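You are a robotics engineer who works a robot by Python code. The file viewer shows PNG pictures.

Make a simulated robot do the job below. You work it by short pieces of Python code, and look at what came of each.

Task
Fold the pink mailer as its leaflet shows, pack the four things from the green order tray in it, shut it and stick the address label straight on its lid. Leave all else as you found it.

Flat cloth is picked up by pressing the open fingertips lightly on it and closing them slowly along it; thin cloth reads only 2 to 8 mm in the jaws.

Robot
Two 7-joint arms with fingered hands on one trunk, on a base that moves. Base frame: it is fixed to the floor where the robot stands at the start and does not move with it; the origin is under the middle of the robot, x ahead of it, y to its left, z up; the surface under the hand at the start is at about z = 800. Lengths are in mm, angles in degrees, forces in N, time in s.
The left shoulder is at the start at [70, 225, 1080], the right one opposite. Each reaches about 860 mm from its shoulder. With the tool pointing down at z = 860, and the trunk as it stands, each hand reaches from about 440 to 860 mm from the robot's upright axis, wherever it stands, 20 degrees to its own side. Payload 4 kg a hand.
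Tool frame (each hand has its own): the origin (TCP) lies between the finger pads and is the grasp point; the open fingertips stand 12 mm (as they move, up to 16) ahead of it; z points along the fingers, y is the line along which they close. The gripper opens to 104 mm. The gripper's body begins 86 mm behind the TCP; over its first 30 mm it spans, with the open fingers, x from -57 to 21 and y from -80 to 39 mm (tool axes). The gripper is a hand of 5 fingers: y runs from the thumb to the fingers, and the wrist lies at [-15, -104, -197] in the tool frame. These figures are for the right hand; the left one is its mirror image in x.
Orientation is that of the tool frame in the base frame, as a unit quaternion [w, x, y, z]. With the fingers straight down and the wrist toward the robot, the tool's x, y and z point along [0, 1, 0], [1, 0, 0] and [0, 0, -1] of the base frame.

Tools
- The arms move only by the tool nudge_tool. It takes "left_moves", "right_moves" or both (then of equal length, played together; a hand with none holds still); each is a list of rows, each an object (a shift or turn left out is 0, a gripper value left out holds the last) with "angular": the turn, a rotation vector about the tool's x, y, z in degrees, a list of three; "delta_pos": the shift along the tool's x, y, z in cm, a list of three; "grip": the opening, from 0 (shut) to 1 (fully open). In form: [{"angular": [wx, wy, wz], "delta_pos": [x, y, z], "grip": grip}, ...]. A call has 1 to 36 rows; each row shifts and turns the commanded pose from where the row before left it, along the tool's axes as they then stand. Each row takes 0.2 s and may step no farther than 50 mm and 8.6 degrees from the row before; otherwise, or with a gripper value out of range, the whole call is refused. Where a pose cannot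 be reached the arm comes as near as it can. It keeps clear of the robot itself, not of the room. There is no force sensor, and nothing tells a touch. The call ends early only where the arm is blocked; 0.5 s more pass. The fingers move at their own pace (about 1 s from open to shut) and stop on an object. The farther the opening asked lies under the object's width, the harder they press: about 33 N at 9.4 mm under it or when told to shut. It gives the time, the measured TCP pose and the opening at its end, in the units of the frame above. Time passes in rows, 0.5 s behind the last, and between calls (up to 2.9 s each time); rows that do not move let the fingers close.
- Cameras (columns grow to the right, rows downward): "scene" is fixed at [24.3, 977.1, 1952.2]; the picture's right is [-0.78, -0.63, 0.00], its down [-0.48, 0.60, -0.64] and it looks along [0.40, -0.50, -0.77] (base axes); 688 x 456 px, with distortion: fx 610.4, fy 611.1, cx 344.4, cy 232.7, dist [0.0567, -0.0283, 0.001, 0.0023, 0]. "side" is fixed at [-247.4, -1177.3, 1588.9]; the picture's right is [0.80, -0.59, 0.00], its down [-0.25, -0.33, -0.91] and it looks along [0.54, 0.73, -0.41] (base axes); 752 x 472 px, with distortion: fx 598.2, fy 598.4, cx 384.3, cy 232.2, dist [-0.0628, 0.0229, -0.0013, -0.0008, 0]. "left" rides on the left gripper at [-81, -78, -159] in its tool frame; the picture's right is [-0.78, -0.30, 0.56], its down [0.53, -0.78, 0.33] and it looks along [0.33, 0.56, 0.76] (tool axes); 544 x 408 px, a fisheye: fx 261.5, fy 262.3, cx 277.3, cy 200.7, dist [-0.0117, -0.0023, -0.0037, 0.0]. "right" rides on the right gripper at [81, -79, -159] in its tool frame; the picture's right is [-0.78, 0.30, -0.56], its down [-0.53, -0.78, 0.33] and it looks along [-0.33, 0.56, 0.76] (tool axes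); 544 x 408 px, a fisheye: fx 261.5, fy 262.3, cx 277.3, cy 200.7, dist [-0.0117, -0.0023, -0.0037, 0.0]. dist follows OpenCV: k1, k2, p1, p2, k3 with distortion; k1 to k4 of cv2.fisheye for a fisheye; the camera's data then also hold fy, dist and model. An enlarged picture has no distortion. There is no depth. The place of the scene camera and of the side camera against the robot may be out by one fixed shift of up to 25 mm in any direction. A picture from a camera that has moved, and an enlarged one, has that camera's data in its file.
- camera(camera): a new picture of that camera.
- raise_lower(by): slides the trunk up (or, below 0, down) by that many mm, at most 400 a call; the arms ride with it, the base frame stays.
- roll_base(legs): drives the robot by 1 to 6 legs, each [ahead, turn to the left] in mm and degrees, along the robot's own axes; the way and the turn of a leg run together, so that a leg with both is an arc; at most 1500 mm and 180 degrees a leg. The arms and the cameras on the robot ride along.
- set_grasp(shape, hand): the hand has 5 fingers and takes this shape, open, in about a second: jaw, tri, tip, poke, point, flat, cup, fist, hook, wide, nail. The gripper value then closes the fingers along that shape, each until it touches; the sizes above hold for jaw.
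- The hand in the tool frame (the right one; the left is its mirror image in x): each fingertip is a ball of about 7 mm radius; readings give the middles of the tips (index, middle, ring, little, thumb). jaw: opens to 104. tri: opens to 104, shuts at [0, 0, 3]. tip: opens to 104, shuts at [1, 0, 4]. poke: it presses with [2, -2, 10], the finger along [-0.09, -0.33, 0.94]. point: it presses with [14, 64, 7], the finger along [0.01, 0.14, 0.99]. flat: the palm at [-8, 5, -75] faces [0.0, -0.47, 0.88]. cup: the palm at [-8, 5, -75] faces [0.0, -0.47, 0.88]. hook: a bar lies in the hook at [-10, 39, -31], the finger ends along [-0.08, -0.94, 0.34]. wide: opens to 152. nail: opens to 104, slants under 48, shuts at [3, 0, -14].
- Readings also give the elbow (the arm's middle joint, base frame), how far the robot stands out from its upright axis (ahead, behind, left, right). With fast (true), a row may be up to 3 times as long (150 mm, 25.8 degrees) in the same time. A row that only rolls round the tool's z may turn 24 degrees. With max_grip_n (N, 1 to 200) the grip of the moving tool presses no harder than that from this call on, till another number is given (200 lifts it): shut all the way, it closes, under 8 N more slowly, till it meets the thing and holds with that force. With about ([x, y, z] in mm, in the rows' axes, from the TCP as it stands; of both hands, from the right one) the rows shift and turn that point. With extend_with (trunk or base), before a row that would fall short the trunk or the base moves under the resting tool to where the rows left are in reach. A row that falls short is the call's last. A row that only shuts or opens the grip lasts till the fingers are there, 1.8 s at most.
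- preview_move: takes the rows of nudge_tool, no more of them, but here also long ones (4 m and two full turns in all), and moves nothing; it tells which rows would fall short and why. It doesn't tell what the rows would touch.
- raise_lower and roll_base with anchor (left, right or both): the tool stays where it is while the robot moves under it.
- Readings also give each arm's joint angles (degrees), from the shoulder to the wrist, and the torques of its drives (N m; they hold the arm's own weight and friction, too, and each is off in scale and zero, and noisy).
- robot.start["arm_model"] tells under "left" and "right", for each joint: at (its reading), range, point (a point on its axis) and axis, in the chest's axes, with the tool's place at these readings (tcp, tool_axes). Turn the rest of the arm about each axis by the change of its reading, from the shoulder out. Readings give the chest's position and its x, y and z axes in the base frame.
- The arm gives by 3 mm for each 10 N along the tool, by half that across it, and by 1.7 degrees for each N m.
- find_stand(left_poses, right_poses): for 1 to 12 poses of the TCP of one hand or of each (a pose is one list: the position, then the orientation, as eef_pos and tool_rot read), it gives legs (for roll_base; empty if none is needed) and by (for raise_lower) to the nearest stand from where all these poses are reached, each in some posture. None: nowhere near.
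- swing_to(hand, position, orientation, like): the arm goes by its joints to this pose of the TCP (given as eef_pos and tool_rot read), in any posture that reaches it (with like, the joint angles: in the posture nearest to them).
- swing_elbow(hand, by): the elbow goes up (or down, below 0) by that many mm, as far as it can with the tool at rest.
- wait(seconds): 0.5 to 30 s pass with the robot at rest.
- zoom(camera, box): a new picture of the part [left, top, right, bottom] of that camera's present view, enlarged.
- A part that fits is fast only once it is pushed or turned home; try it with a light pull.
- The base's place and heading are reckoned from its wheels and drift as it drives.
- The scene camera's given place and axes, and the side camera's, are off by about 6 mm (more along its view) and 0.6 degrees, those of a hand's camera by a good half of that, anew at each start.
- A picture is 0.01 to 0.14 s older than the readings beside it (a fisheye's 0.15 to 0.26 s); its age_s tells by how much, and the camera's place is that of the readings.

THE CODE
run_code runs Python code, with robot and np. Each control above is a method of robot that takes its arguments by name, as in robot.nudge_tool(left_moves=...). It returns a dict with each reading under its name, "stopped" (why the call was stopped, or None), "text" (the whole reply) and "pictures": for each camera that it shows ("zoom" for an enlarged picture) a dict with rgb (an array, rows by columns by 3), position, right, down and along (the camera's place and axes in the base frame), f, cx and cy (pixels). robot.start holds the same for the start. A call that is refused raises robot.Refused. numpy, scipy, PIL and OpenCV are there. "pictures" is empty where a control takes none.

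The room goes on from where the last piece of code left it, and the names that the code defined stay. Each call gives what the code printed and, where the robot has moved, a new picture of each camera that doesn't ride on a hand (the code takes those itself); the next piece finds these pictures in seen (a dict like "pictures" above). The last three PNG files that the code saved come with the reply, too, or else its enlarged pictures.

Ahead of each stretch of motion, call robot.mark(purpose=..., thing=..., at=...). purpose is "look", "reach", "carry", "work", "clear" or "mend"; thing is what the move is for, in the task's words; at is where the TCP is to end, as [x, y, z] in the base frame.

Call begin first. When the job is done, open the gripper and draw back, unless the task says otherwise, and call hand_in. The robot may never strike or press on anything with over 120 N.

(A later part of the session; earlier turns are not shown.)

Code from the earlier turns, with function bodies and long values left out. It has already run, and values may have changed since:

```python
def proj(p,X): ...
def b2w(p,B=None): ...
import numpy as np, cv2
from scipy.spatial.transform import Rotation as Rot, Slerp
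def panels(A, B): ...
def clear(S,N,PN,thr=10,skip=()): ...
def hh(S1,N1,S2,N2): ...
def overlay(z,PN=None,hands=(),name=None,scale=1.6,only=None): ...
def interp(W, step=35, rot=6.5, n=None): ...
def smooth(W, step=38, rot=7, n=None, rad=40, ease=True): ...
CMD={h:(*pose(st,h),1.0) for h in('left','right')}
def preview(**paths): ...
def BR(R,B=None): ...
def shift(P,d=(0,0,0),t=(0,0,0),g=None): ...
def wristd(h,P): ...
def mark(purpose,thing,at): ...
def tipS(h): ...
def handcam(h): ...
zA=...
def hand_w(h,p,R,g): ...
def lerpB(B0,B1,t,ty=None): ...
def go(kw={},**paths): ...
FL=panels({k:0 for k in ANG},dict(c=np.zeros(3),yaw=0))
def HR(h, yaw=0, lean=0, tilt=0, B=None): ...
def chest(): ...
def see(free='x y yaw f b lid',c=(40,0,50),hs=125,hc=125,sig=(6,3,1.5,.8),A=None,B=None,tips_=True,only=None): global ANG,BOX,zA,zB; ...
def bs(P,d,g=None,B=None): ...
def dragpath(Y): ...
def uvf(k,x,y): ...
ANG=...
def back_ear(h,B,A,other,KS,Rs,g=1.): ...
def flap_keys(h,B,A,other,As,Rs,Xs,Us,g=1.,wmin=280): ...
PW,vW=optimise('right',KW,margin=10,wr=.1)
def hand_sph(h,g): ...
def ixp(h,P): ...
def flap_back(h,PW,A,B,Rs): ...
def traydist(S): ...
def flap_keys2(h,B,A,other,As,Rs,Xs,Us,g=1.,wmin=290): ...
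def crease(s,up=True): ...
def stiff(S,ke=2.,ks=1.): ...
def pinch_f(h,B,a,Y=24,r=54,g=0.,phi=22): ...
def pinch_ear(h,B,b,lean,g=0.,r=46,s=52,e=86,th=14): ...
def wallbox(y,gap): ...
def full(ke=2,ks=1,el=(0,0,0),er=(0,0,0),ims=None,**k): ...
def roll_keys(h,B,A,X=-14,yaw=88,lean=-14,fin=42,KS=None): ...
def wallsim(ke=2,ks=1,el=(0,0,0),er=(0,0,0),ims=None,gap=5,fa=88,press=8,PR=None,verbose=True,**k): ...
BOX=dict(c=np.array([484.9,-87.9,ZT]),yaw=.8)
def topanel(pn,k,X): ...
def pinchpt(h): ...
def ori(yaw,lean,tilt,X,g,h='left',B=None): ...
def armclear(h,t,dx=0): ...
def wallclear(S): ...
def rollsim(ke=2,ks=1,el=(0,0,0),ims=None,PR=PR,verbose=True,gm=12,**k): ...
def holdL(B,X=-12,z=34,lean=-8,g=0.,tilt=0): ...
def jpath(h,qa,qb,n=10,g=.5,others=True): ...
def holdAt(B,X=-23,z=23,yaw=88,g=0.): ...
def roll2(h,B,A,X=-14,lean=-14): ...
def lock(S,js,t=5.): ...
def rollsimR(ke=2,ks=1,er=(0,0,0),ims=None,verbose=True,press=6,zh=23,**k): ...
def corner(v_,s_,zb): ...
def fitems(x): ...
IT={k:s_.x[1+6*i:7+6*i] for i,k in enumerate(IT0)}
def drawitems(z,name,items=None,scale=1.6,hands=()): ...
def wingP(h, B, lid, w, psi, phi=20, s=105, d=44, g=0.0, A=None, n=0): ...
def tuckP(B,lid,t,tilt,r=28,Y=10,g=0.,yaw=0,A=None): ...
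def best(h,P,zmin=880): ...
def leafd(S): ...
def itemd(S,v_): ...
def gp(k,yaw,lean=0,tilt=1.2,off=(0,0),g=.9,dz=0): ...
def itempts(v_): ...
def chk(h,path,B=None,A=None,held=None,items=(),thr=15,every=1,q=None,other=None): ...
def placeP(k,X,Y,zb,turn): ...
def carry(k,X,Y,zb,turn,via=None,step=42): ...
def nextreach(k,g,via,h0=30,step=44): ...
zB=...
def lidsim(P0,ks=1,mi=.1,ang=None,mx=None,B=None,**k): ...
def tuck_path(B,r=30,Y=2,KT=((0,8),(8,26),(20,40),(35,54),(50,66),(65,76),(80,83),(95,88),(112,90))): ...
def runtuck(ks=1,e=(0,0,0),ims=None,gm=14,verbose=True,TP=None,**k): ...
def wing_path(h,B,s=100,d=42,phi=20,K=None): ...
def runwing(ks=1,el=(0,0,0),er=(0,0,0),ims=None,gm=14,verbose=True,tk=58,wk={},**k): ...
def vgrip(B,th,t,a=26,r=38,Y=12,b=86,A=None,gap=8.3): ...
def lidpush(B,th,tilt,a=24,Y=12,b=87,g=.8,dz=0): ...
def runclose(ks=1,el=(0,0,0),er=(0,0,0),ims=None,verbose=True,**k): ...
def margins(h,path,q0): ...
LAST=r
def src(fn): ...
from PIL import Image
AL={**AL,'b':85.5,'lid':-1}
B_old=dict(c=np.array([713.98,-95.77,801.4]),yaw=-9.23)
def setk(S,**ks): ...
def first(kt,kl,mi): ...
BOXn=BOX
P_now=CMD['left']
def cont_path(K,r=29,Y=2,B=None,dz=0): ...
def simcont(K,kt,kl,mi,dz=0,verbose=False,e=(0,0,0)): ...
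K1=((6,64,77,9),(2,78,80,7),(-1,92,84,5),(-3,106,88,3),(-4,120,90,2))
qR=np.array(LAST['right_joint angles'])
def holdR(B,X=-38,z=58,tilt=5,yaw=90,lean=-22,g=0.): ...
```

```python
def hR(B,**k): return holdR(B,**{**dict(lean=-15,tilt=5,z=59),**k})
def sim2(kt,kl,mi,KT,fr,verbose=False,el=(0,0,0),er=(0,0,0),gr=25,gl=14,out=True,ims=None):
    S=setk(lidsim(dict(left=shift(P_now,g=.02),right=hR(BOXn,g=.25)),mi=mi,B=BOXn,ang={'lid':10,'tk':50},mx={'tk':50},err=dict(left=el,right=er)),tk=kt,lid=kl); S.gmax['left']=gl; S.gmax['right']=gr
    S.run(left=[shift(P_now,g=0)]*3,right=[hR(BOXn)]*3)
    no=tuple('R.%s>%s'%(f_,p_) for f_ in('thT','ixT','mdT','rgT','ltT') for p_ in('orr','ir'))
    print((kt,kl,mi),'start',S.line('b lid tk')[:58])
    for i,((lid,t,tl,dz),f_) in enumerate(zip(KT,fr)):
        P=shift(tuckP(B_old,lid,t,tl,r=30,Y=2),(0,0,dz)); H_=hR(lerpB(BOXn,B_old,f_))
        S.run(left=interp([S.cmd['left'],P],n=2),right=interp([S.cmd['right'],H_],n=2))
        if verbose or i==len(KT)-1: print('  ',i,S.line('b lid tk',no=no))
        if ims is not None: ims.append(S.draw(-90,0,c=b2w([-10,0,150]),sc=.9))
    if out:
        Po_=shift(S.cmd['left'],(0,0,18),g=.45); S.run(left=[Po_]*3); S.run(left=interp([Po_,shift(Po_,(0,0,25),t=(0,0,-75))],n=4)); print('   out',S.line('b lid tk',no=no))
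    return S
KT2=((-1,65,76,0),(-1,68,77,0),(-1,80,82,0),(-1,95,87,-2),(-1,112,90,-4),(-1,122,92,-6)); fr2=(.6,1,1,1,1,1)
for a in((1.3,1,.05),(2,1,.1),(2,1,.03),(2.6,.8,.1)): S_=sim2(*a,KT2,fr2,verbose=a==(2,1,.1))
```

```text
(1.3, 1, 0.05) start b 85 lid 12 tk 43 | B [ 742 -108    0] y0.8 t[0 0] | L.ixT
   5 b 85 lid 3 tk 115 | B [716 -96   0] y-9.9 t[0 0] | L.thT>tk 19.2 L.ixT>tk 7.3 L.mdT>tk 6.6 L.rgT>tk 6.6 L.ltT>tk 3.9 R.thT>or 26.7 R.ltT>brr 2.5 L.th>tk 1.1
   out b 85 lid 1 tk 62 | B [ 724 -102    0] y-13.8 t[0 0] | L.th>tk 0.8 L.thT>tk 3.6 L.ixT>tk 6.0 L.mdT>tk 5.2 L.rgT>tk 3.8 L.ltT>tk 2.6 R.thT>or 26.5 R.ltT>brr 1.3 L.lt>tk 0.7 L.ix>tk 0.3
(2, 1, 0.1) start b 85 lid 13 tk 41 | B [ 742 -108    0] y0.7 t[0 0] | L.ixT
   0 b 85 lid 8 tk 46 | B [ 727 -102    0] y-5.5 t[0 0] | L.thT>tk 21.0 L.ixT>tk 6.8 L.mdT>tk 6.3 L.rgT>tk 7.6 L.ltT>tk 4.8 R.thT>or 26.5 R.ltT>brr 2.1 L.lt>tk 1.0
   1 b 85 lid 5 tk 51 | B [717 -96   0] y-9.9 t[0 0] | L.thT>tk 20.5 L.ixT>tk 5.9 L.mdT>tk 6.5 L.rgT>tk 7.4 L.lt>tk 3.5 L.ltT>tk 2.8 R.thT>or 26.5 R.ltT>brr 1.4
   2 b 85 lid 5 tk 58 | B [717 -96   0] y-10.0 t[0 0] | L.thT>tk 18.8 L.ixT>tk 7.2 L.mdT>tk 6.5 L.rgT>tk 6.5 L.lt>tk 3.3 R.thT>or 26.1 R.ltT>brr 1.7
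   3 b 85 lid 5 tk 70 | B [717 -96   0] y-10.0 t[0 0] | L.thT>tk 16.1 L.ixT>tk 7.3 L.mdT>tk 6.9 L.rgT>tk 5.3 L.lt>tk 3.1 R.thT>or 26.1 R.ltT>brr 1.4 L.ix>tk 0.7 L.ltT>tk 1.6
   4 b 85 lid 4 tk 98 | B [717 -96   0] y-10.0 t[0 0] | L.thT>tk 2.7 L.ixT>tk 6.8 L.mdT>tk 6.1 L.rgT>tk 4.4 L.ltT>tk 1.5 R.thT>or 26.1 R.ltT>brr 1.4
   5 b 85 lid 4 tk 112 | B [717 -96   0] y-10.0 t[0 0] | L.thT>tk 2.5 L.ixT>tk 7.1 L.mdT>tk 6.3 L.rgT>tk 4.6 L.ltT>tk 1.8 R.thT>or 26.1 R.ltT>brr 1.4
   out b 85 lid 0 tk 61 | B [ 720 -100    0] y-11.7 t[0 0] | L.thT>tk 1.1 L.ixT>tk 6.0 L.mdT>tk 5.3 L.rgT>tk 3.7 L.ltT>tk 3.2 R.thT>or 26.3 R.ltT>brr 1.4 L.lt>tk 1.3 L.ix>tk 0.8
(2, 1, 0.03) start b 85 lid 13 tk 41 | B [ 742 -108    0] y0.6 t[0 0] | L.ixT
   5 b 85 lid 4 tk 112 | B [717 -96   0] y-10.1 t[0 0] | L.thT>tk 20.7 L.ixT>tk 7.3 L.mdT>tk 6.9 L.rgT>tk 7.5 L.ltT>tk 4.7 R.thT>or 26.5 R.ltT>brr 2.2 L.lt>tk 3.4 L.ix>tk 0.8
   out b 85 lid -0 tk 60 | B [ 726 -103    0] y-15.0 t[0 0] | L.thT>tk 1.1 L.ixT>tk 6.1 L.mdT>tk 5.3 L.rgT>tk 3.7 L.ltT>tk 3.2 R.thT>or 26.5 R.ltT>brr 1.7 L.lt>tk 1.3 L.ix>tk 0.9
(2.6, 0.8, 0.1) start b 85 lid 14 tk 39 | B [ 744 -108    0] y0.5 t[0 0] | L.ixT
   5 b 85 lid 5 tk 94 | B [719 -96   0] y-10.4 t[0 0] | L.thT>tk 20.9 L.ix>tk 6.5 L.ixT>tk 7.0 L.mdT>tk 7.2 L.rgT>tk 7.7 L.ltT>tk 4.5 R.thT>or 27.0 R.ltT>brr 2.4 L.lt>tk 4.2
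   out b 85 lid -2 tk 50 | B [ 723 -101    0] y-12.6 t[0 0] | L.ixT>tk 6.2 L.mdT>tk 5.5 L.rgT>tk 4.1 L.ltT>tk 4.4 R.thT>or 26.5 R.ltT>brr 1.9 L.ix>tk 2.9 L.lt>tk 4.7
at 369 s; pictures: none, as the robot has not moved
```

```python
H_=hR(BOXn,g=.33)
pre=shift(H_,(0,0,45),t=(0,0,-15),g=.36)
midR=(np.array([640,-300,985.]),interp([CMD['right'],pre],n=5)[3][1],.38)
pathR=smooth([CMD['right'],midR,pre,H_],step=40,rot=8,rad=45)
chk('right',pathR,other=[CMD['left']],items=[k for k in IT] if False else ())
preview(right=pathR)
Lend=shift(tuckP(B_old,-1,122,92,r=30,Y=2),(0,0,-6))
print(hh(*hand_w('left',*Lend),*hand_w('right',*hR(B_old))))
chk('left',[Lend],B=B_old,A={**AL,'tk':112},q=np.array([57,9,-85,63,-75,-74,123.]),thr=40)
```

```text
0 [ 507 -422 1068] 0.4 []  {} leaf 829 {} 221(ix-cam) 484 [ 69  69 -49  89 112 -86 -35] 
1 [ 531 -400 1052] 0.39 []  {} leaf 797 {} 190(ix-cam) 488 [ 68  65 -50  88 110 -84 -41] 
2 [ 555 -377 1037] 0.39 []  {} leaf 766 {} 160(ix-cam) 495 [ 68  60 -51  86 109 -82 -47] 
3 [ 580 -355 1022] 0.39 []  {} leaf 735 {} 133(ix-cam) 505 [ 68  56 -53  83 108 -81 -53] 
4 [ 604 -333 1007] 0.38 []  {} leaf 706 {} 108(ix-cam) 517 [ 68  51 -54  80 106 -80 -60] 
5 [ 628 -311  992] 0.38 []  {} leaf 678 {} 87(ix-cam) 531 [ 68  45 -55  75 105 -79 -66] 
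6 [ 650 -288  974] 0.38 []  {} leaf 651 {} 73(ix-cam) 545 [ 68  40 -56  71 104 -78 -73] 
7 [ 670 -266  954] 0.37 []  {} leaf 625 {} 65(ix-cam) 560 [ 68  35 -57  65 103 -77 -78] 
8 [ 689 -245  931] 0.36 []  {} leaf 601 {} 61(ix-cam) 575 [ 68  30 -57  60 102 -75 -83] 
9 [ 701 -232  900] 0.35 []  {} leaf 586 {} 70(palm-cam) 589 [ 66  26 -58  54 101 -74 -89] 
10 [ 704 -230  875] 0.34 ['efr:thT 15', 'or:thT 12', 'brr:rgT 14', 'ir:mdT 14']  {} leaf 583 {} 81(palm-cam) 596 [ 65  24 -57  50 100 -73 -92] 
11 [ 704 -230  864] 0.33 ['efr:thT 14', 'or:thT 11', 'brr:ltT 15', 'ir:mdT 14']  {} leaf 583 {} 87(palm-cam) 599 [ 64  24 -57  49 100 -72 -93] 
every row is in reach
-2(cam-ix)
0 [ 785 -105 1022] 0.0 ['f:wrist 6', 'lid:thT 16', 'tk:rgT -8', 'brr:cam 38', 'ir:cam 38']  {} leaf 298 {}  578 [ 56   7 -84  58 -79 -74 126]
at 369 s; pictures: scene, side
```

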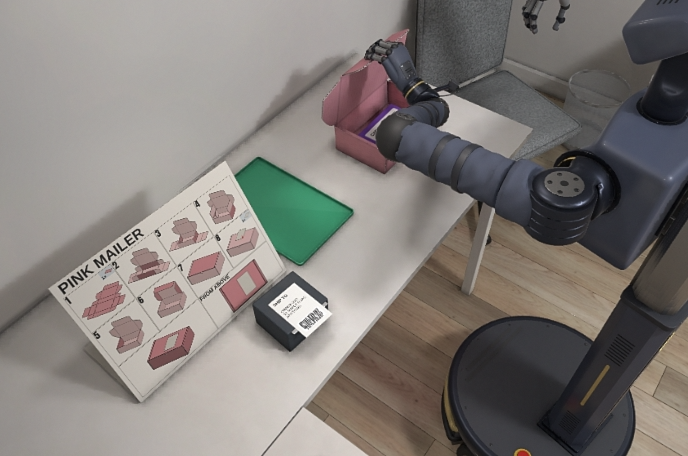

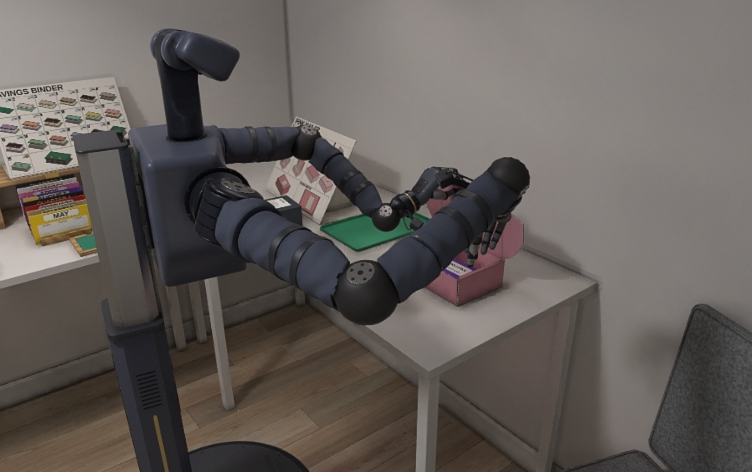

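```python
for tl,yw in((84,0),(88,0),(86,8)):
    Lend=shift(tuckP(B_old,-1,120,tl,r=30,Y=2,yaw=yw),(0,0,-6)); SL=hand_w('left',*Lend)
    print('left',tl,yw,clear(*SL,panels({**AL,'tk':112},B_old),40))
    for X,tilt,lean in((-38,5,-15),(-38,20,-20),(-15,5,-20),(-15,20,-25),(10,5,-27),(10,20,-32),(30,10,-33)):
        k=dict(X=X,tilt=tilt,lean=lean)
        print('   ',k,hh(*SL,*hand_w('right',*hR(B_old,**k))),int(wristd('right',hR(BOXn,**k))),clear(*hand_w('right',*hR(BOXn,g=.33,**k)),panels(ANG,BOXn),30)[-3:] if tl==84 else '')
```

```text
left 84 0 ['f:wrist 36', 'lid:mdT 16', 'tk:rgT -8']
    {'X': -38, 'tilt': 5, 'lean': -15} 10(cam-palm) 599 ['or:thT 11', 'brr:ltT 15', 'ir:mdT 14']
    {'X': -38, 'tilt': 20, 'lean': -20} 17(cam-ix) 605 ['or:thT 10', 'brr:rgT 9', 'ir:rgT 9']
    {'X': -15, 'tilt': 5, 'lean': -20} 23(cam-palm) 605 ['or:thT 11', 'brr:rgT 15', 'ir:mdT 14']
    {'X': -15, 'tilt': 20, 'lean': -25} 28(cam-ix) 612 ['or:thT 10', 'brr:rgT 9', 'ir:rgT 9']
    {'X': 10, 'tilt': 5, 'lean': -27} 38(cam-palm) 609 ['or:thT 11', 'brr:rgT 14', 'ir:mdT 14']
    {'X': 10, 'tilt': 20, 'lean': -32} 42(cam-palm) 616 ['or:thT 10', 'brr:rgT 8', 'ir:rgT 8']
    {'X': 30, 'tilt': 10, 'lean': -33} 52(cam-palm) 618 ['or:thT 11', 'brr:rgT 12', 'ir:rgT 12']
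left 88 0 ['f:wrist 22', 'lid:thT 17', 'tk:rgT -8']
    {'X': -38, 'tilt': 5, 'lean': -15} 2(cam-ix) 599 
    {'X': -38, 'tilt': 20, 'lean': -20} 11(cam-ix) 605 
    {'X': -15, 'tilt': 5, 'lean': -20} 18(cam-palm) 605 
    {'X': -15, 'tilt': 20, 'lean': -25} 22(cam-ix) 612 
    {'X': 10, 'tilt': 5, 'lean': -27} 31(cam-palm) 609 
    {'X': 10, 'tilt': 20, 'lean': -32} 35(cam-ix) 616 
    {'X': 30, 'tilt': 10, 'lean': -33} 45(cam-palm) 618 
left 86 8 ['f:wrist 27', 'lid:mdT 15', 'tk:rgT -8']
    {'X': -38, 'tilt': 5, 'lean': -15} 28(cam-ix) 599 
    {'X': -38, 'tilt': 20, 'lean': -20} 40(cam-ix) 605 
    {'X': -15, 'tilt': 5, 'lean': -20} 41(cam-ix) 605 
    {'X': -15, 'tilt': 20, 'lean': -25} 49(cam-ix) 612 
    {'X': 10, 'tilt': 5, 'lean': -27} 55(cam-palm) 609 
    {'X': 10, 'tilt': 20, 'lean': -32} 61(cam-ix) 616 
    {'X': 30, 'tilt': 10, 'lean': -33} 69(cam-palm) 618
at 369 s; pictures: none, as the robot has not moved
```

```python
def hR(B,**k): return holdR(B,**{**dict(X=0,lean=-27,tilt=4,z=57),**k})
def tk2(lid,t,tl,dz=0,g=0.,B=None,yaw=2): return shift(tuckP(B or B_old,lid,t,tl,r=30,Y=4,yaw=yaw,g=g),(0,0,dz))
def sim2(kt,kl,mi,KT,fr,verbose=False,el=(0,0,0),er=(0,0,0),gr=25,gl=14,out=True,ims=None):
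    S=setk(lidsim(dict(left=shift(P_now,g=.02),right=hR(BOXn,g=.25)),mi=mi,B=BOXn,ang={'lid':10,'tk':50},mx={'tk':50},err=dict(left=el,right=er)),tk=kt,lid=kl); S.gmax['left']=gl; S.gmax['right']=gr
    S.run(left=[shift(P_now,g=0)]*3,right=[hR(BOXn)]*3)
    no=tuple('R.%s>%s'%(f_,p_) for f_ in('thT','ixT','mdT','rgT','ltT') for p_ in('or','ir','brr'))
    S.line('b')
    for i,(K,f_) in enumerate(zip(KT,fr)):
        P=tk2(*K); H_=hR(lerpB(BOXn,B_old,f_))
        S.run(left=interp([S.cmd['left'],P],n=2),right=interp([S.cmd['right'],H_],n=2))
        if verbose or i==len(KT)-1: print((kt,kl,mi),i,S.line('b lid tk',no=no))
    if out:
        for P in REL: 
            S.run(left=interp([S.cmd['left'],P],n=2))
            if verbose: print('   rel',S.line('b lid tk',no=no))
        print('   out',S.line('b lid tk',no=no))
    return S
KT2=((-1,65,76,0),(-1,70,77,0),(-1,82,81,0),(-1,96,84,-2),(-1,112,86,-4),(-1,122,86,-7)); fr2=(.6,1,1,1,1,1)
Pr=tk2(-1,62,70,g=.33); dirout=BR(np.eye(3),B_old)@np.array([-np.sin(np.radians(62)),0,np.cos(np.radians(62))])
REL=[tk2(-1,92,82,g=.05),tk2(-1,68,74,g=.22),Pr,shift(Pr,dirout*35,g=.36),shift(Pr,dirout*70,g=.36)]
for a in((1.3,1,.05),(2,1,.1),(2,1,.03),(2.6,.8,.1)): S_=sim2(*a,KT2,fr2,verbose=a==(2,1,.1))
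print(hh(*hand_w('left',*tk2(*KT2[-1])),*hand_w('right',*hR(B_old))),wristd('right',hR(BOXn)))
```

```text
(1.3, 1, 0.05) 5 b 85 lid 3 tk 111 | B [718 -93   0] y-10.3 t[0 0] | L.thT>tk 19.1 L.ixT>tk 7.7 L.mdT>tk 6.9 L.rgT>tk 6.6 L.ltT>tk 3.9 L.th>tk 3.6
   out b 85 lid 2 tk 60 | B [ 731 -100    0] y-17.2 t[0 0] | L.th>tk 3.7 L.ixT>tk 7.0 L.mdT>tk 6.3 L.rgT>tk 4.7 L.ltT>tk 2.1
(2, 1, 0.1) 0 b 85 lid 8 tk 46 | B [ 728 -100    0] y-5.8 t[0 0] | L.thT>tk 20.6 L.ixT>tk 7.0 L.mdT>tk 6.4 L.rgT>tk 7.3 L.ltT>tk 4.7 L.lt>tk 1.5
(2, 1, 0.1) 1 b 85 lid 5 tk 51 | B [719 -94   0] y-10.2 t[0 0] | L.thT>tk 19.5 L.ixT>tk 5.9 L.mdT>tk 6.5 L.rgT>tk 7.3 L.lt>tk 3.2 L.ltT>tk 2.3
(2, 1, 0.1) 2 b 85 lid 5 tk 57 | B [718 -93   0] y-10.4 t[0 0] | L.thT>tk 18.1 L.ixT>tk 7.2 L.mdT>tk 6.9 L.rgT>tk 6.7 L.lt>tk 3.7 L.ix>tk 1.8
(2, 1, 0.1) 3 b 85 lid 5 tk 70 | B [718 -93   0] y-10.4 t[0 0] | L.thT>tk 15.3 L.ix>tk 2.3 L.ixT>tk 6.7 L.mdT>tk 6.9 L.rgT>tk 5.3 L.lt>tk 2.9 L.ltT>tk 1.7
(2, 1, 0.1) 4 b 85 lid 4 tk 97 | B [718 -93   0] y-10.4 t[0 0] | L.thT>tk 2.3 L.ixT>tk 6.9 L.mdT>tk 6.3 L.rgT>tk 4.6 L.ltT>tk 1.5
(2, 1, 0.1) 5 b 85 lid 4 tk 109 | B [718 -93   0] y-10.4 t[0 0] | L.thT>tk 2.5 L.ixT>tk 7.6 L.mdT>tk 6.9 L.rgT>tk 5.1 L.ltT>tk 2.5 L.th>tk 1.4
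   rel b 85 lid 4 tk 75 | B [718 -93   0] y-10.4 t[0 0] | L.th>tk 1.7 L.ixT>tk 7.0 L.mdT>tk 6.3 L.rgT>tk 4.6 L.ltT>tk 2.1
   rel b 85 lid 3 tk 59 | B [724 -97   0] y-13.6 t[0 0] | L.ixT>tk 1.4 L.mdT>tk 0.9 L.ltT>tk 1.4
   rel b 85 lid 2 tk 59 | B [728 -99   0] y-15.4 t[0 0] | 
   rel b 85 lid 2 tk 59 | B [728 -99   0] y-15.4 t[0 0] | 
   rel b 85 lid 2 tk 59 | B [728 -99   0] y-15.4 t[0 0] | 
   out b 85 lid 2 tk 59 | B [728 -99   0] y-15.4 t[0 0] | 
(2, 1, 0.03) 5 b 85 lid 5 tk 109 | B [719 -93   1] y-10.6 t[1 0] | L.thT>tk 20.5 L.ixT>tk 7.6 L.mdT>tk 6.9 L.rgT>tk 7.2 L.ltT>tk 4.5 L.lt>tk 3.5 L.ix>tk 1.9 L.th>tk 1.4
   out b 85 lid 2 tk 59 | B [ 737 -101    0] y-19.6 t[0 0] | L.th>tk 1.7 L.ixT>tk 7.1 L.mdT>tk 6.3 L.rgT>tk 4.6 L.ltT>tk 2.1
(2.6, 0.8, 0.1) 5 b 85 lid 7 tk 78 | B [721 -93   1] y-10.8 t[1 0] | L.thT>tk 20.5 L.ix>tk 6.4 L.ixT>tk 6.8 L.mdT>tk 7.2 L.rgT>tk 7.4 L.ltT>tk 3.6 L.lt>tk 3.7
   out b 85 lid -1 tk 42 | B [727 -99   0] y-14.6 t[0 0] | L.ix>tk 3.6 L.ixT>tk 5.5 L.mdT>tk 6.0 L.rgT>tk 4.5 L.ltT>tk 2.4 L.lt>tk 2.5
31(cam-palm) 599.0538949283487
at 369 s; pictures: none, as the robot has not moved
```

```python
def sim3(*a,**k):
    S=sim2(*a,KT2,fr2,out=False,gr=14,**k)
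    for P,g in zip(REL,(.1,.25,.3,.3,.3)): S.run(left=interp([S.cmd['left'],P],n=2),right=interp([S.cmd['right'],hR(B_old,g=g)],n=2))
    print('   out',S.line('b lid tk')[:60])
for a in((1.3,1,.05),(2,1,.1),(2,1,.03),(2.6,.8,.1)): sim3(*a)
H_=hR(BOXn,g=.33)
pre=shift(H_,(0,0,45),t=(0,0,-15),g=.36)
midR=(np.array([655,-305,985.]),interp([CMD['right'],pre],n=5)[3][1],.38)
pathR=smooth([CMD['right'],midR,pre,H_],step=40,rot=8,rad=45)
chk('right',pathR,other=[CMD['left']],thr=20)
preview(right=pathR)
```

```text
(1.3, 1, 0.05) 5 b 85 lid 3 tk 111 | B [717 -94   0] y-10.0 t[0 0] | L.thT>tk 19.1 L.ixT>tk 7.6 L.mdT>tk 6.9 L.rgT>tk 6.5 L.ltT>tk 4.0 L.th>tk 3.6
   out b 85 lid 2 tk 60 | B [717 -94   0] y-10.0 t[0 0] | L.th>tk 3
(2, 1, 0.1) 5 b 85 lid 4 tk 109 | B [718 -94   0] y-10.1 t[0 0] | L.thT>tk 20.3 L.ixT>tk 7.6 L.mdT>tk 6.9 L.rgT>tk 7.1 L.ltT>tk 4.4 L.lt>tk 3.6 L.ix>tk 2.3 L.th>tk 1.4
   out b 85 lid 2 tk 59 | B [718 -94   0] y-10.1 t[0 0] | L.th>tk 1
(2, 1, 0.03) 5 b 85 lid 4 tk 109 | B [718 -94   1] y-10.3 t[1 0] | L.thT>tk 20.3 L.ixT>tk 7.6 L.mdT>tk 6.9 L.rgT>tk 7.2 L.ltT>tk 4.7 L.lt>tk 3.7 L.ix>tk 2.3 L.th>tk 1.4
   out b 85 lid 2 tk 59 | B [718 -94   0] y-10.3 t[0 0] | L.th>tk 1
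(2.6, 0.8, 0.1) 5 b 85 lid 7 tk 78 | B [720 -94   1] y-10.6 t[1 0] | L.thT>tk 20.4 L.ix>tk 6.5 L.ixT>tk 7.1 L.mdT>tk 7.2 L.rgT>tk 7.3 L.ltT>tk 3.5 L.lt>tk 3.7
   out b 85 lid 0 tk 42 | B [720 -94   0] y-10.6 t[0 0] | L.ix>tk 3
0 [ 507 -423 1068] 0.4 []  {} leaf 830 {} 222(ix-cam) 483 [ 68  70 -49  89 112 -86 -36] 
1 [ 532 -403 1054] 0.4 []  {} leaf 800 {} 193(ix-cam) 484 [ 68  66 -50  89 110 -82 -41] 
2 [ 557 -383 1040] 0.39 []  {} leaf 771 {} 166(ix-cam) 487 [ 67  62 -50  88 108 -79 -47] 
3 [ 582 -363 1026] 0.39 []  {} leaf 743 {} 141(ix-cam) 493 [ 67  58 -51  87 106 -77 -53] 
4 [ 607 -343 1012] 0.39 []  {} leaf 716 {} 118(ix-cam) 501 [ 66  54 -52  84 104 -75 -60] 
5 [ 632 -323  998] 0.38 []  {} leaf 690 {} 99(ix-cam) 511 [ 65  49 -52  81 102 -73 -67] 
6 [ 656 -303  982] 0.38 []  {} leaf 665 {} 86(ix-cam) 524 [ 65  45 -53  77 101 -71 -73] 
7 [ 679 -282  965] 0.37 []  {} leaf 641 {} 77(ix-cam) 538 [ 65  40 -53  73  99 -69 -79] 
8 [ 702 -261  947] 0.37 []  {} leaf 617 {} 71(ix-cam) 554 [ 65  35 -54  68  98 -68 -84] 
9 [ 722 -243  926] 0.36 []  {} leaf 596 {} 75(ix-cam) 570 [ 64  30 -54  61  97 -66 -90] 
10 [ 737 -230  896] 0.35 ['or:thT 16', 'brr:thT 16', 'ir:ixT 16']  {} leaf 583 {} 87(palm-cam) 587 [ 63  25 -54  55  96 -65 -96] 
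11 [ 741 -229  872] 0.34 ['efr:thT 15', 'ebr:thT 16', 'or:thT 12', 'brr:rgT 15', 'ir:mdT 14']  {} leaf 581 {} 100(palm-cam) 595 [ 62  23 -53  51  96 -64 -99] 
12 [ 742 -229  862] 0.33 ['efr:thT 15', 'ebr:thT 15', 'or:thT 11', 'brr:rgT 15', 'ir:mdT 14']  {} leaf 581 {} 106(palm-cam) 599 [  61   22  -53   49   96  -64 -101] 
every row is in reach
at 369 s; pictures: scene, side
```

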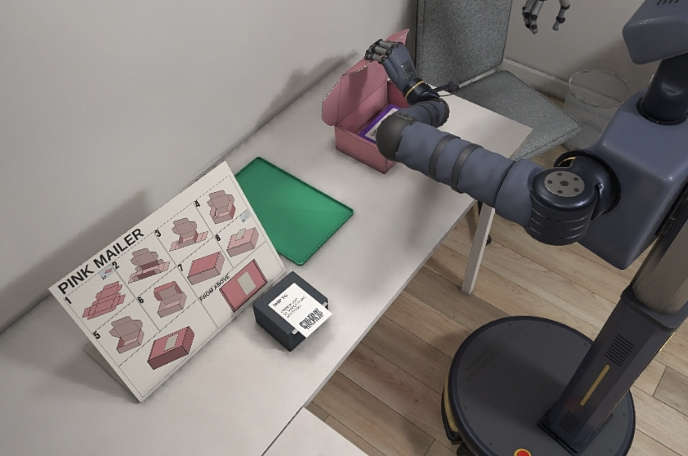

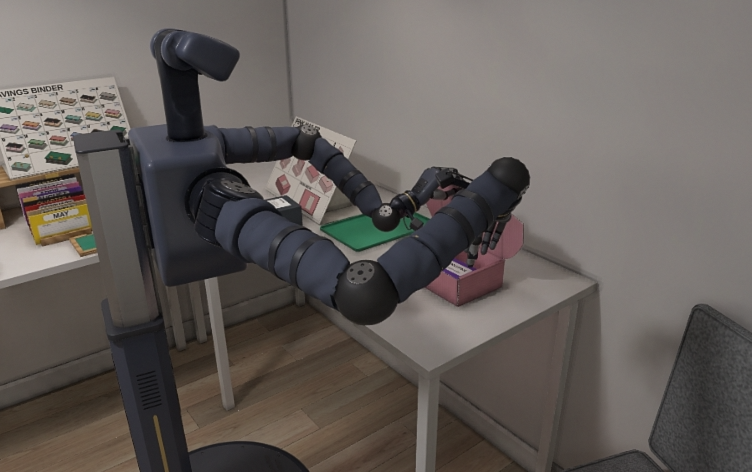

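```python
mark('reach','pink mailer right side wall (to steady it)',pathR[-1][0])
r=go(right=pathR,kw=dict(max_grip_n=14))
see(free='',c=(20,-60,110),hs=110,hc=125)
overlay(handcam('right'),panels(ANG,BOX),[tipS('right')],'c.png',2)
```

```text
t 372.3 rows 13 chest [67.8, 8.6, 1186.7]
left at [ 785.2 -105.4 1058.9] err [-1.7  0.2  1.4] rot err [0.1 0.3 0.1] open 0.0 q [  85.   10. -116.   79.  -30.  -84.  124.] elbow [ 498.  211. 1148.]
right at [ 742.8 -227.4  861.7] err [1.1 1.6 0.1] rot err [-0.2 -0.  -0.1] open 35.6 q [  62.   22.  -54.   49.   96.  -63. -101.] elbow [ 360. -381. 1050.]
at 372 s; pictures: scene, side, a.png, b.png, c.png
```

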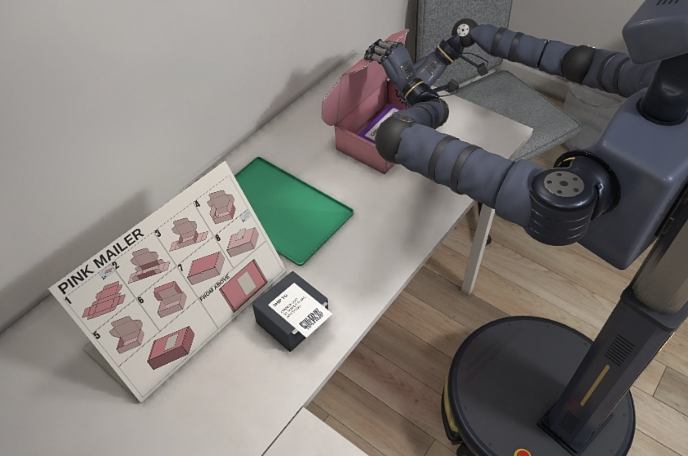

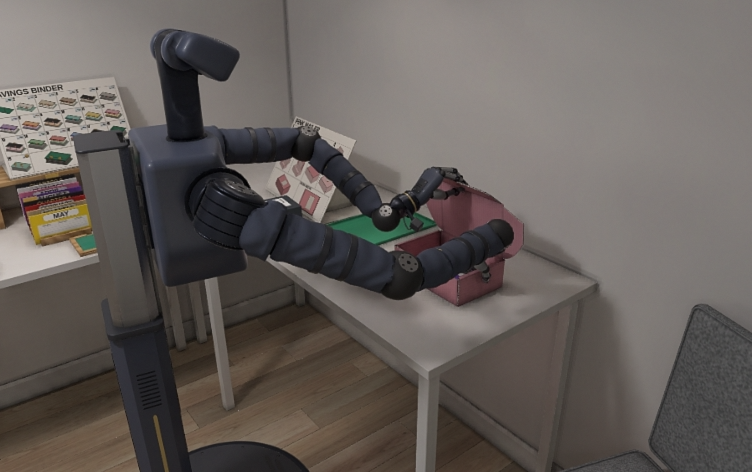

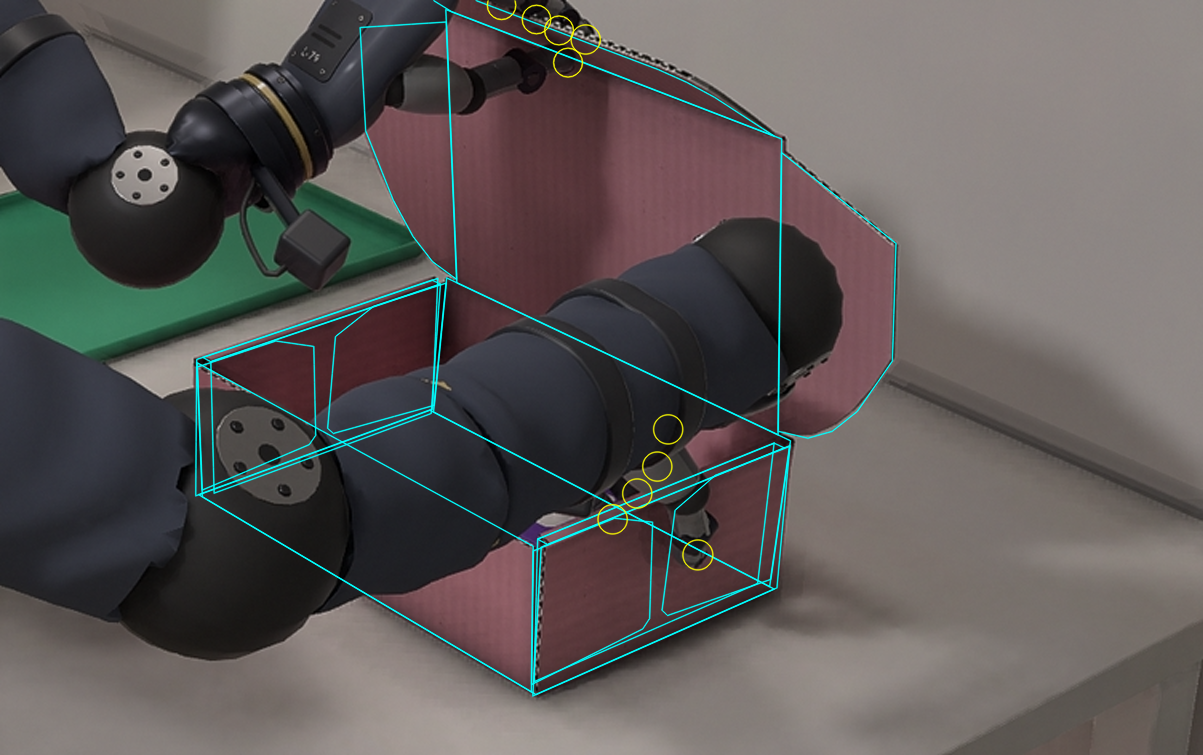

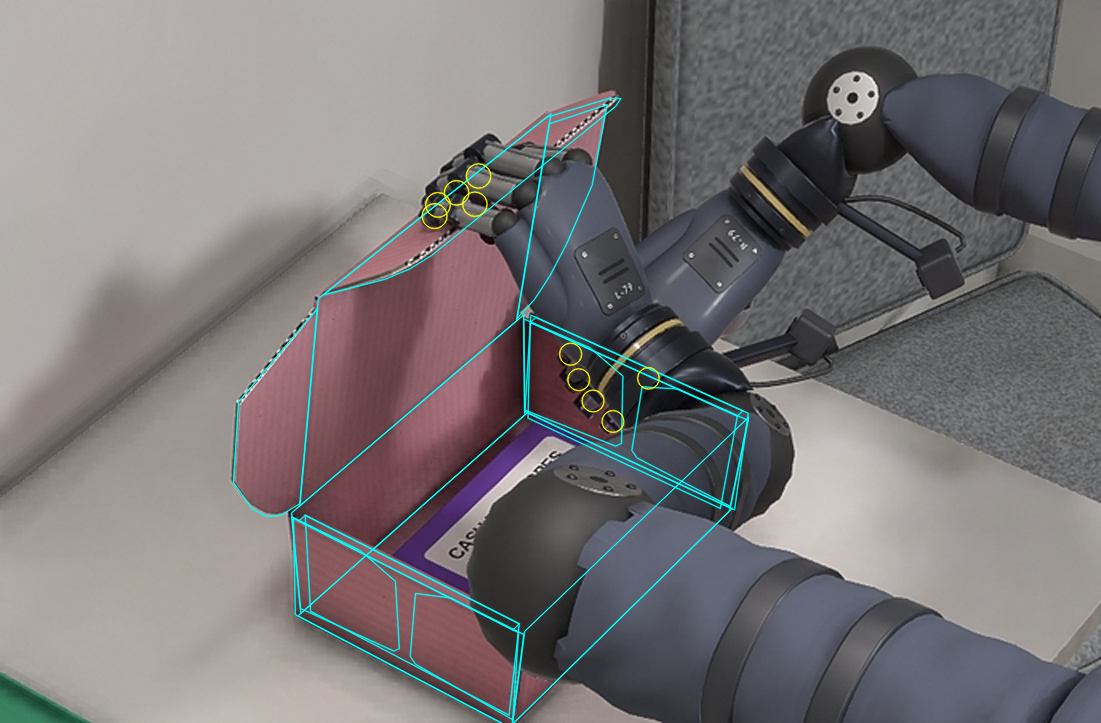

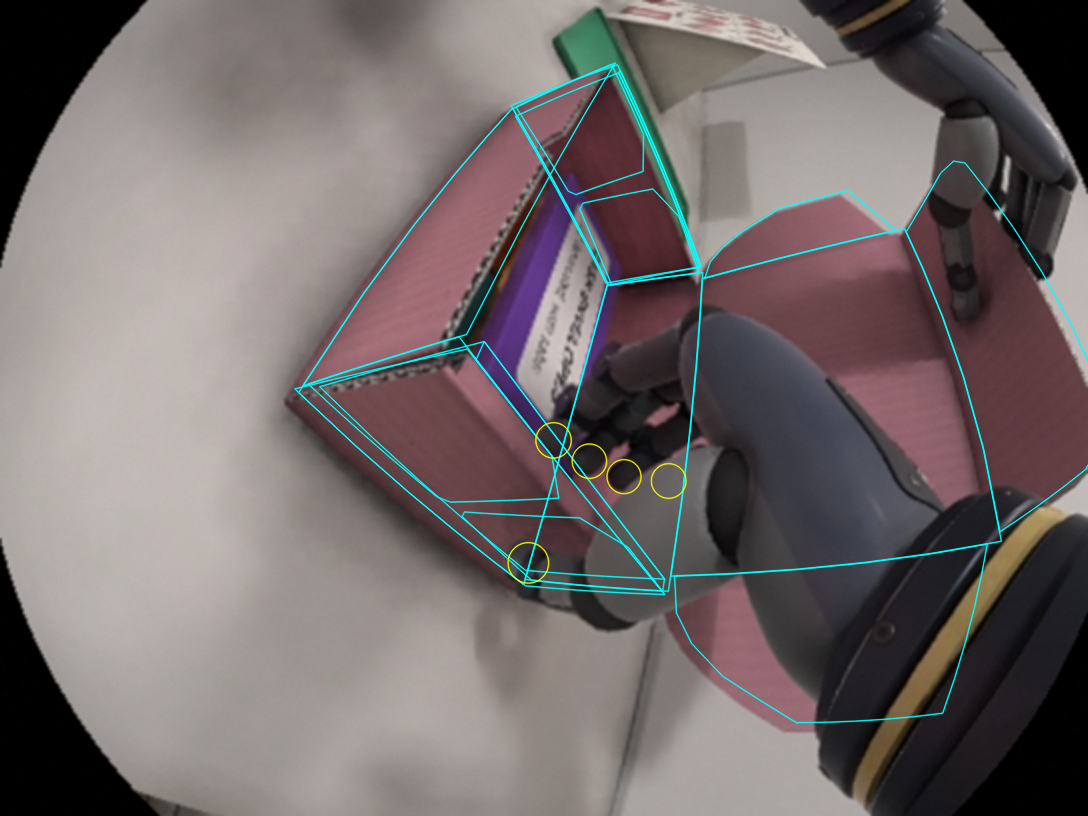

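```python
Ls=[CMD['left']]; Rs=[hR(BOXn)]
for K,f_ in list(zip(KT2,fr2))[:4]:
    n=3 if len(Ls)==1 else 2
    Ls+=interp([Ls[-1],tk2(*K)],n=n); Rs+=interp([Rs[-1],hR(lerpB(BOXn,B_old,f_))],n=n)
Lall=Ls+[tk2(*K) for K in KT2[4:]]
r=preview(left=Lall,right=Rs)
if 'every row is in reach' in r['text']:
    mark('work','pink mailer tuck flap',Ls[-1][0])
    r=go(left=Ls,right=Rs,kw=dict(max_grip_n=14))
    see(free='x y yaw lid tk',c=(40,0,150),hs=125,hc=135,A={'tk':75,'lid':4},B=dict(c=B_old['c']+[3,0,0],yaw=-9.5))
    overlay(handcam('right'),panels(ANG,BOX),[tipS('right')],'c.png',2)
```

```text
every row is in reach
t 376.2 rows 10 chest [66.3, 8.4, 1191.7]
left at [ 780.3 -104.9 1043.3] err [-2.6 -2.1  3.8] rot err [ 0.3 -0.4 -0.7] open 0.1 q [  78.   10. -116.   72.  -43.  -86.  129.] elbow [ 493.  204. 1113.]
right at [ 692.4 -214.9  861.5] err [-0.6 -0.2 -0.1] rot err [0.1 0.1 0.2] open 3.6 q [ 54.  33. -58.  76.  86. -51. -74.] elbow [ 311. -428. 1033.]
{'x': 713.8, 'y': -96.1, 'yaw': -9.6, 'lid': -0.4, 'tk': 49.0} inl 0.39 outside 2
at 376 s; pictures: scene, side, a.png, b.png, c.png
```

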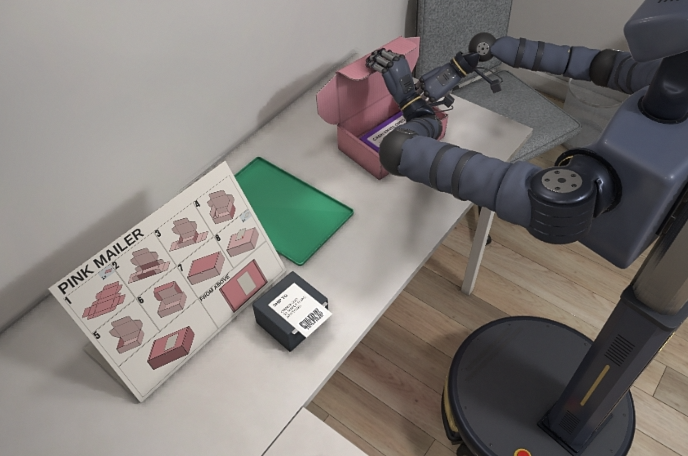

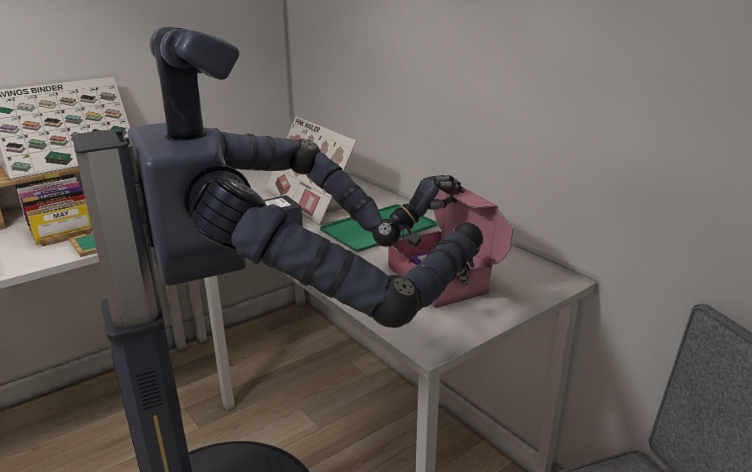

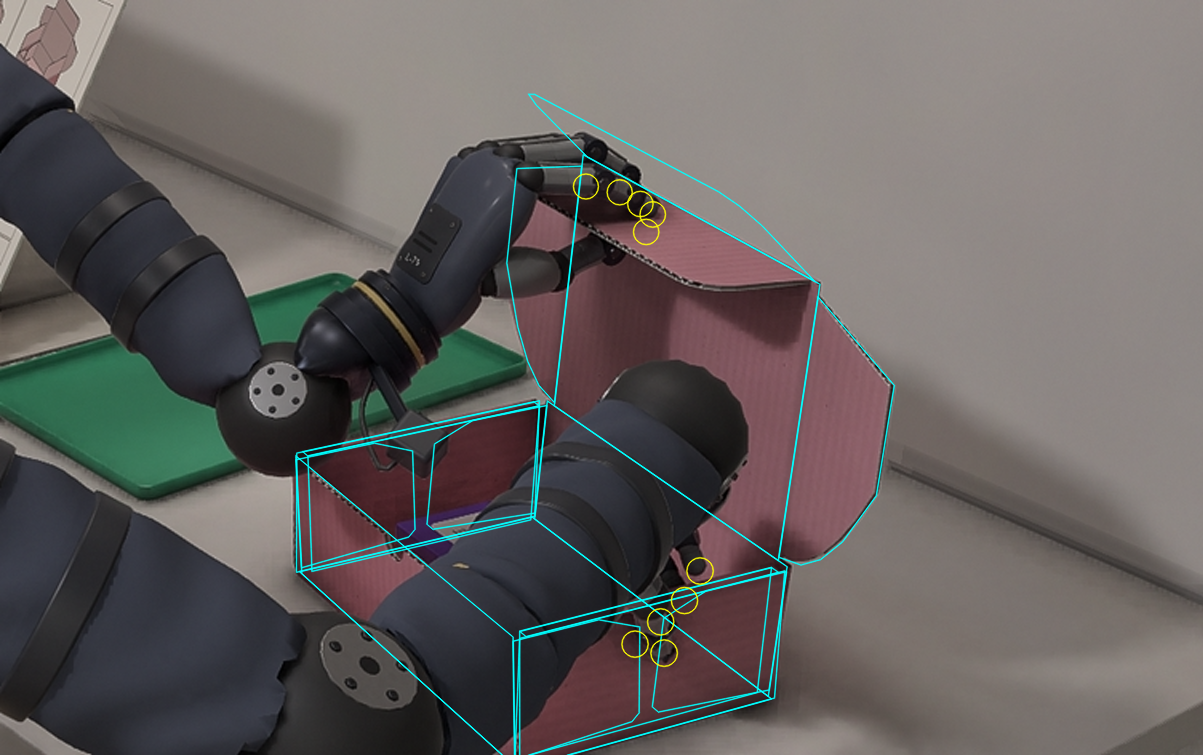

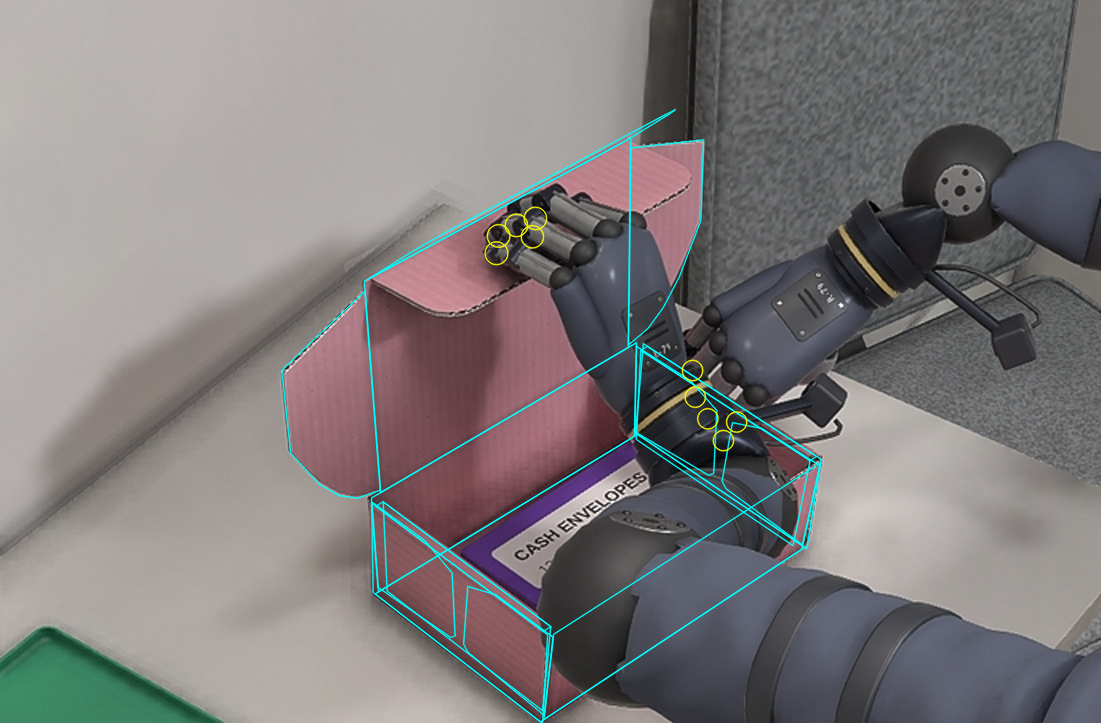

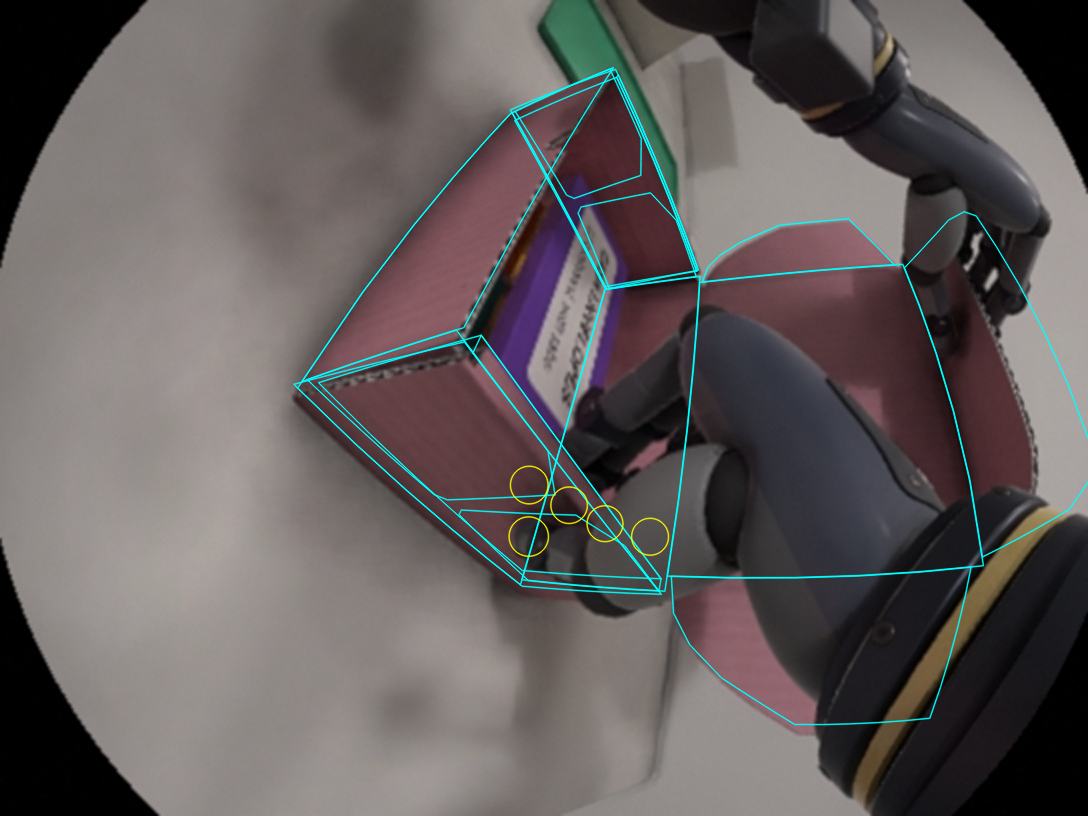

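```python
from PIL import ImageDraw
def multi(z,key,vals,name,only,A=None,B=None,sc=1.6):
    im=Image.fromarray(z['rgb']).resize((int(z['rgb'].shape[1]*sc),int(z['rgb'].shape[0]*sc)),Image.LANCZOS); d=ImageDraw.Draw(im)
    for v_,col in zip(vals,('yellow','cyan','lime','red','blue')):
        pn=panels({**(A or ANG),**{k:v_ for k in key.split()}},B or BOX)
        for k in only:
            o_,R_,poly=pn[k]; 
            Pw=np.array([o_+R_@np.r_[p[:2],0] if len(p)<3 else o_+R_@p for p in np.array(poly,float)]) if False else PW(pn,k)
            uv=proj(z,np.r_[Pw,Pw[:1]])*sc; d.line([tuple(p) for p in uv],fill=col,width=1)
    im.save(name)
pn=panels(ANG,BOX); print(pn['tk'][0],pn['tk'][1],pn['tk'][2]); print(FL['tk'])
```

```text
[ 811.7  -112.76 1040.19] [[-0.17 -0.69 -0.7 ]
 [-0.99  0.12  0.12]
 [ 0.    0.71 -0.7 ]] [[-110.    0.]
 [ 110.    0.]
 [ 110.   52.]
 [ 103.   66.]
 [  90.   72.]
 [ -90.   72.]
 [-103.   66.]
 [-110.   52.]]
(array([319. ,   0. ,   1.5]), array([[ 0.,  1.,  0.],
       [-1.,  0.,  0.],
       [ 0.,  0.,  1.]]), array([[-110.,    0.],
       [ 110.,    0.],
       [ 110.,   52.],
       [ 103.,   66.],
       [  90.,   72.],
       [ -90.,   72.],
       [-103.,   66.],
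       [-110.,   52.]]))
at 376 s; pictures: none, as the robot has not moved
```

```python
def PW(pn,k): o_,R_,poly=pn[k]; return o_+np.c_[poly,np.zeros(len(poly))]@R_.T
multi(zA,'tk',(80,90,100),'a.png',['tk']); multi(zB,'tk',(80,90,100),'b.png',['tk'])
```

```text
at 376 s; pictures: a.png, b.png
```

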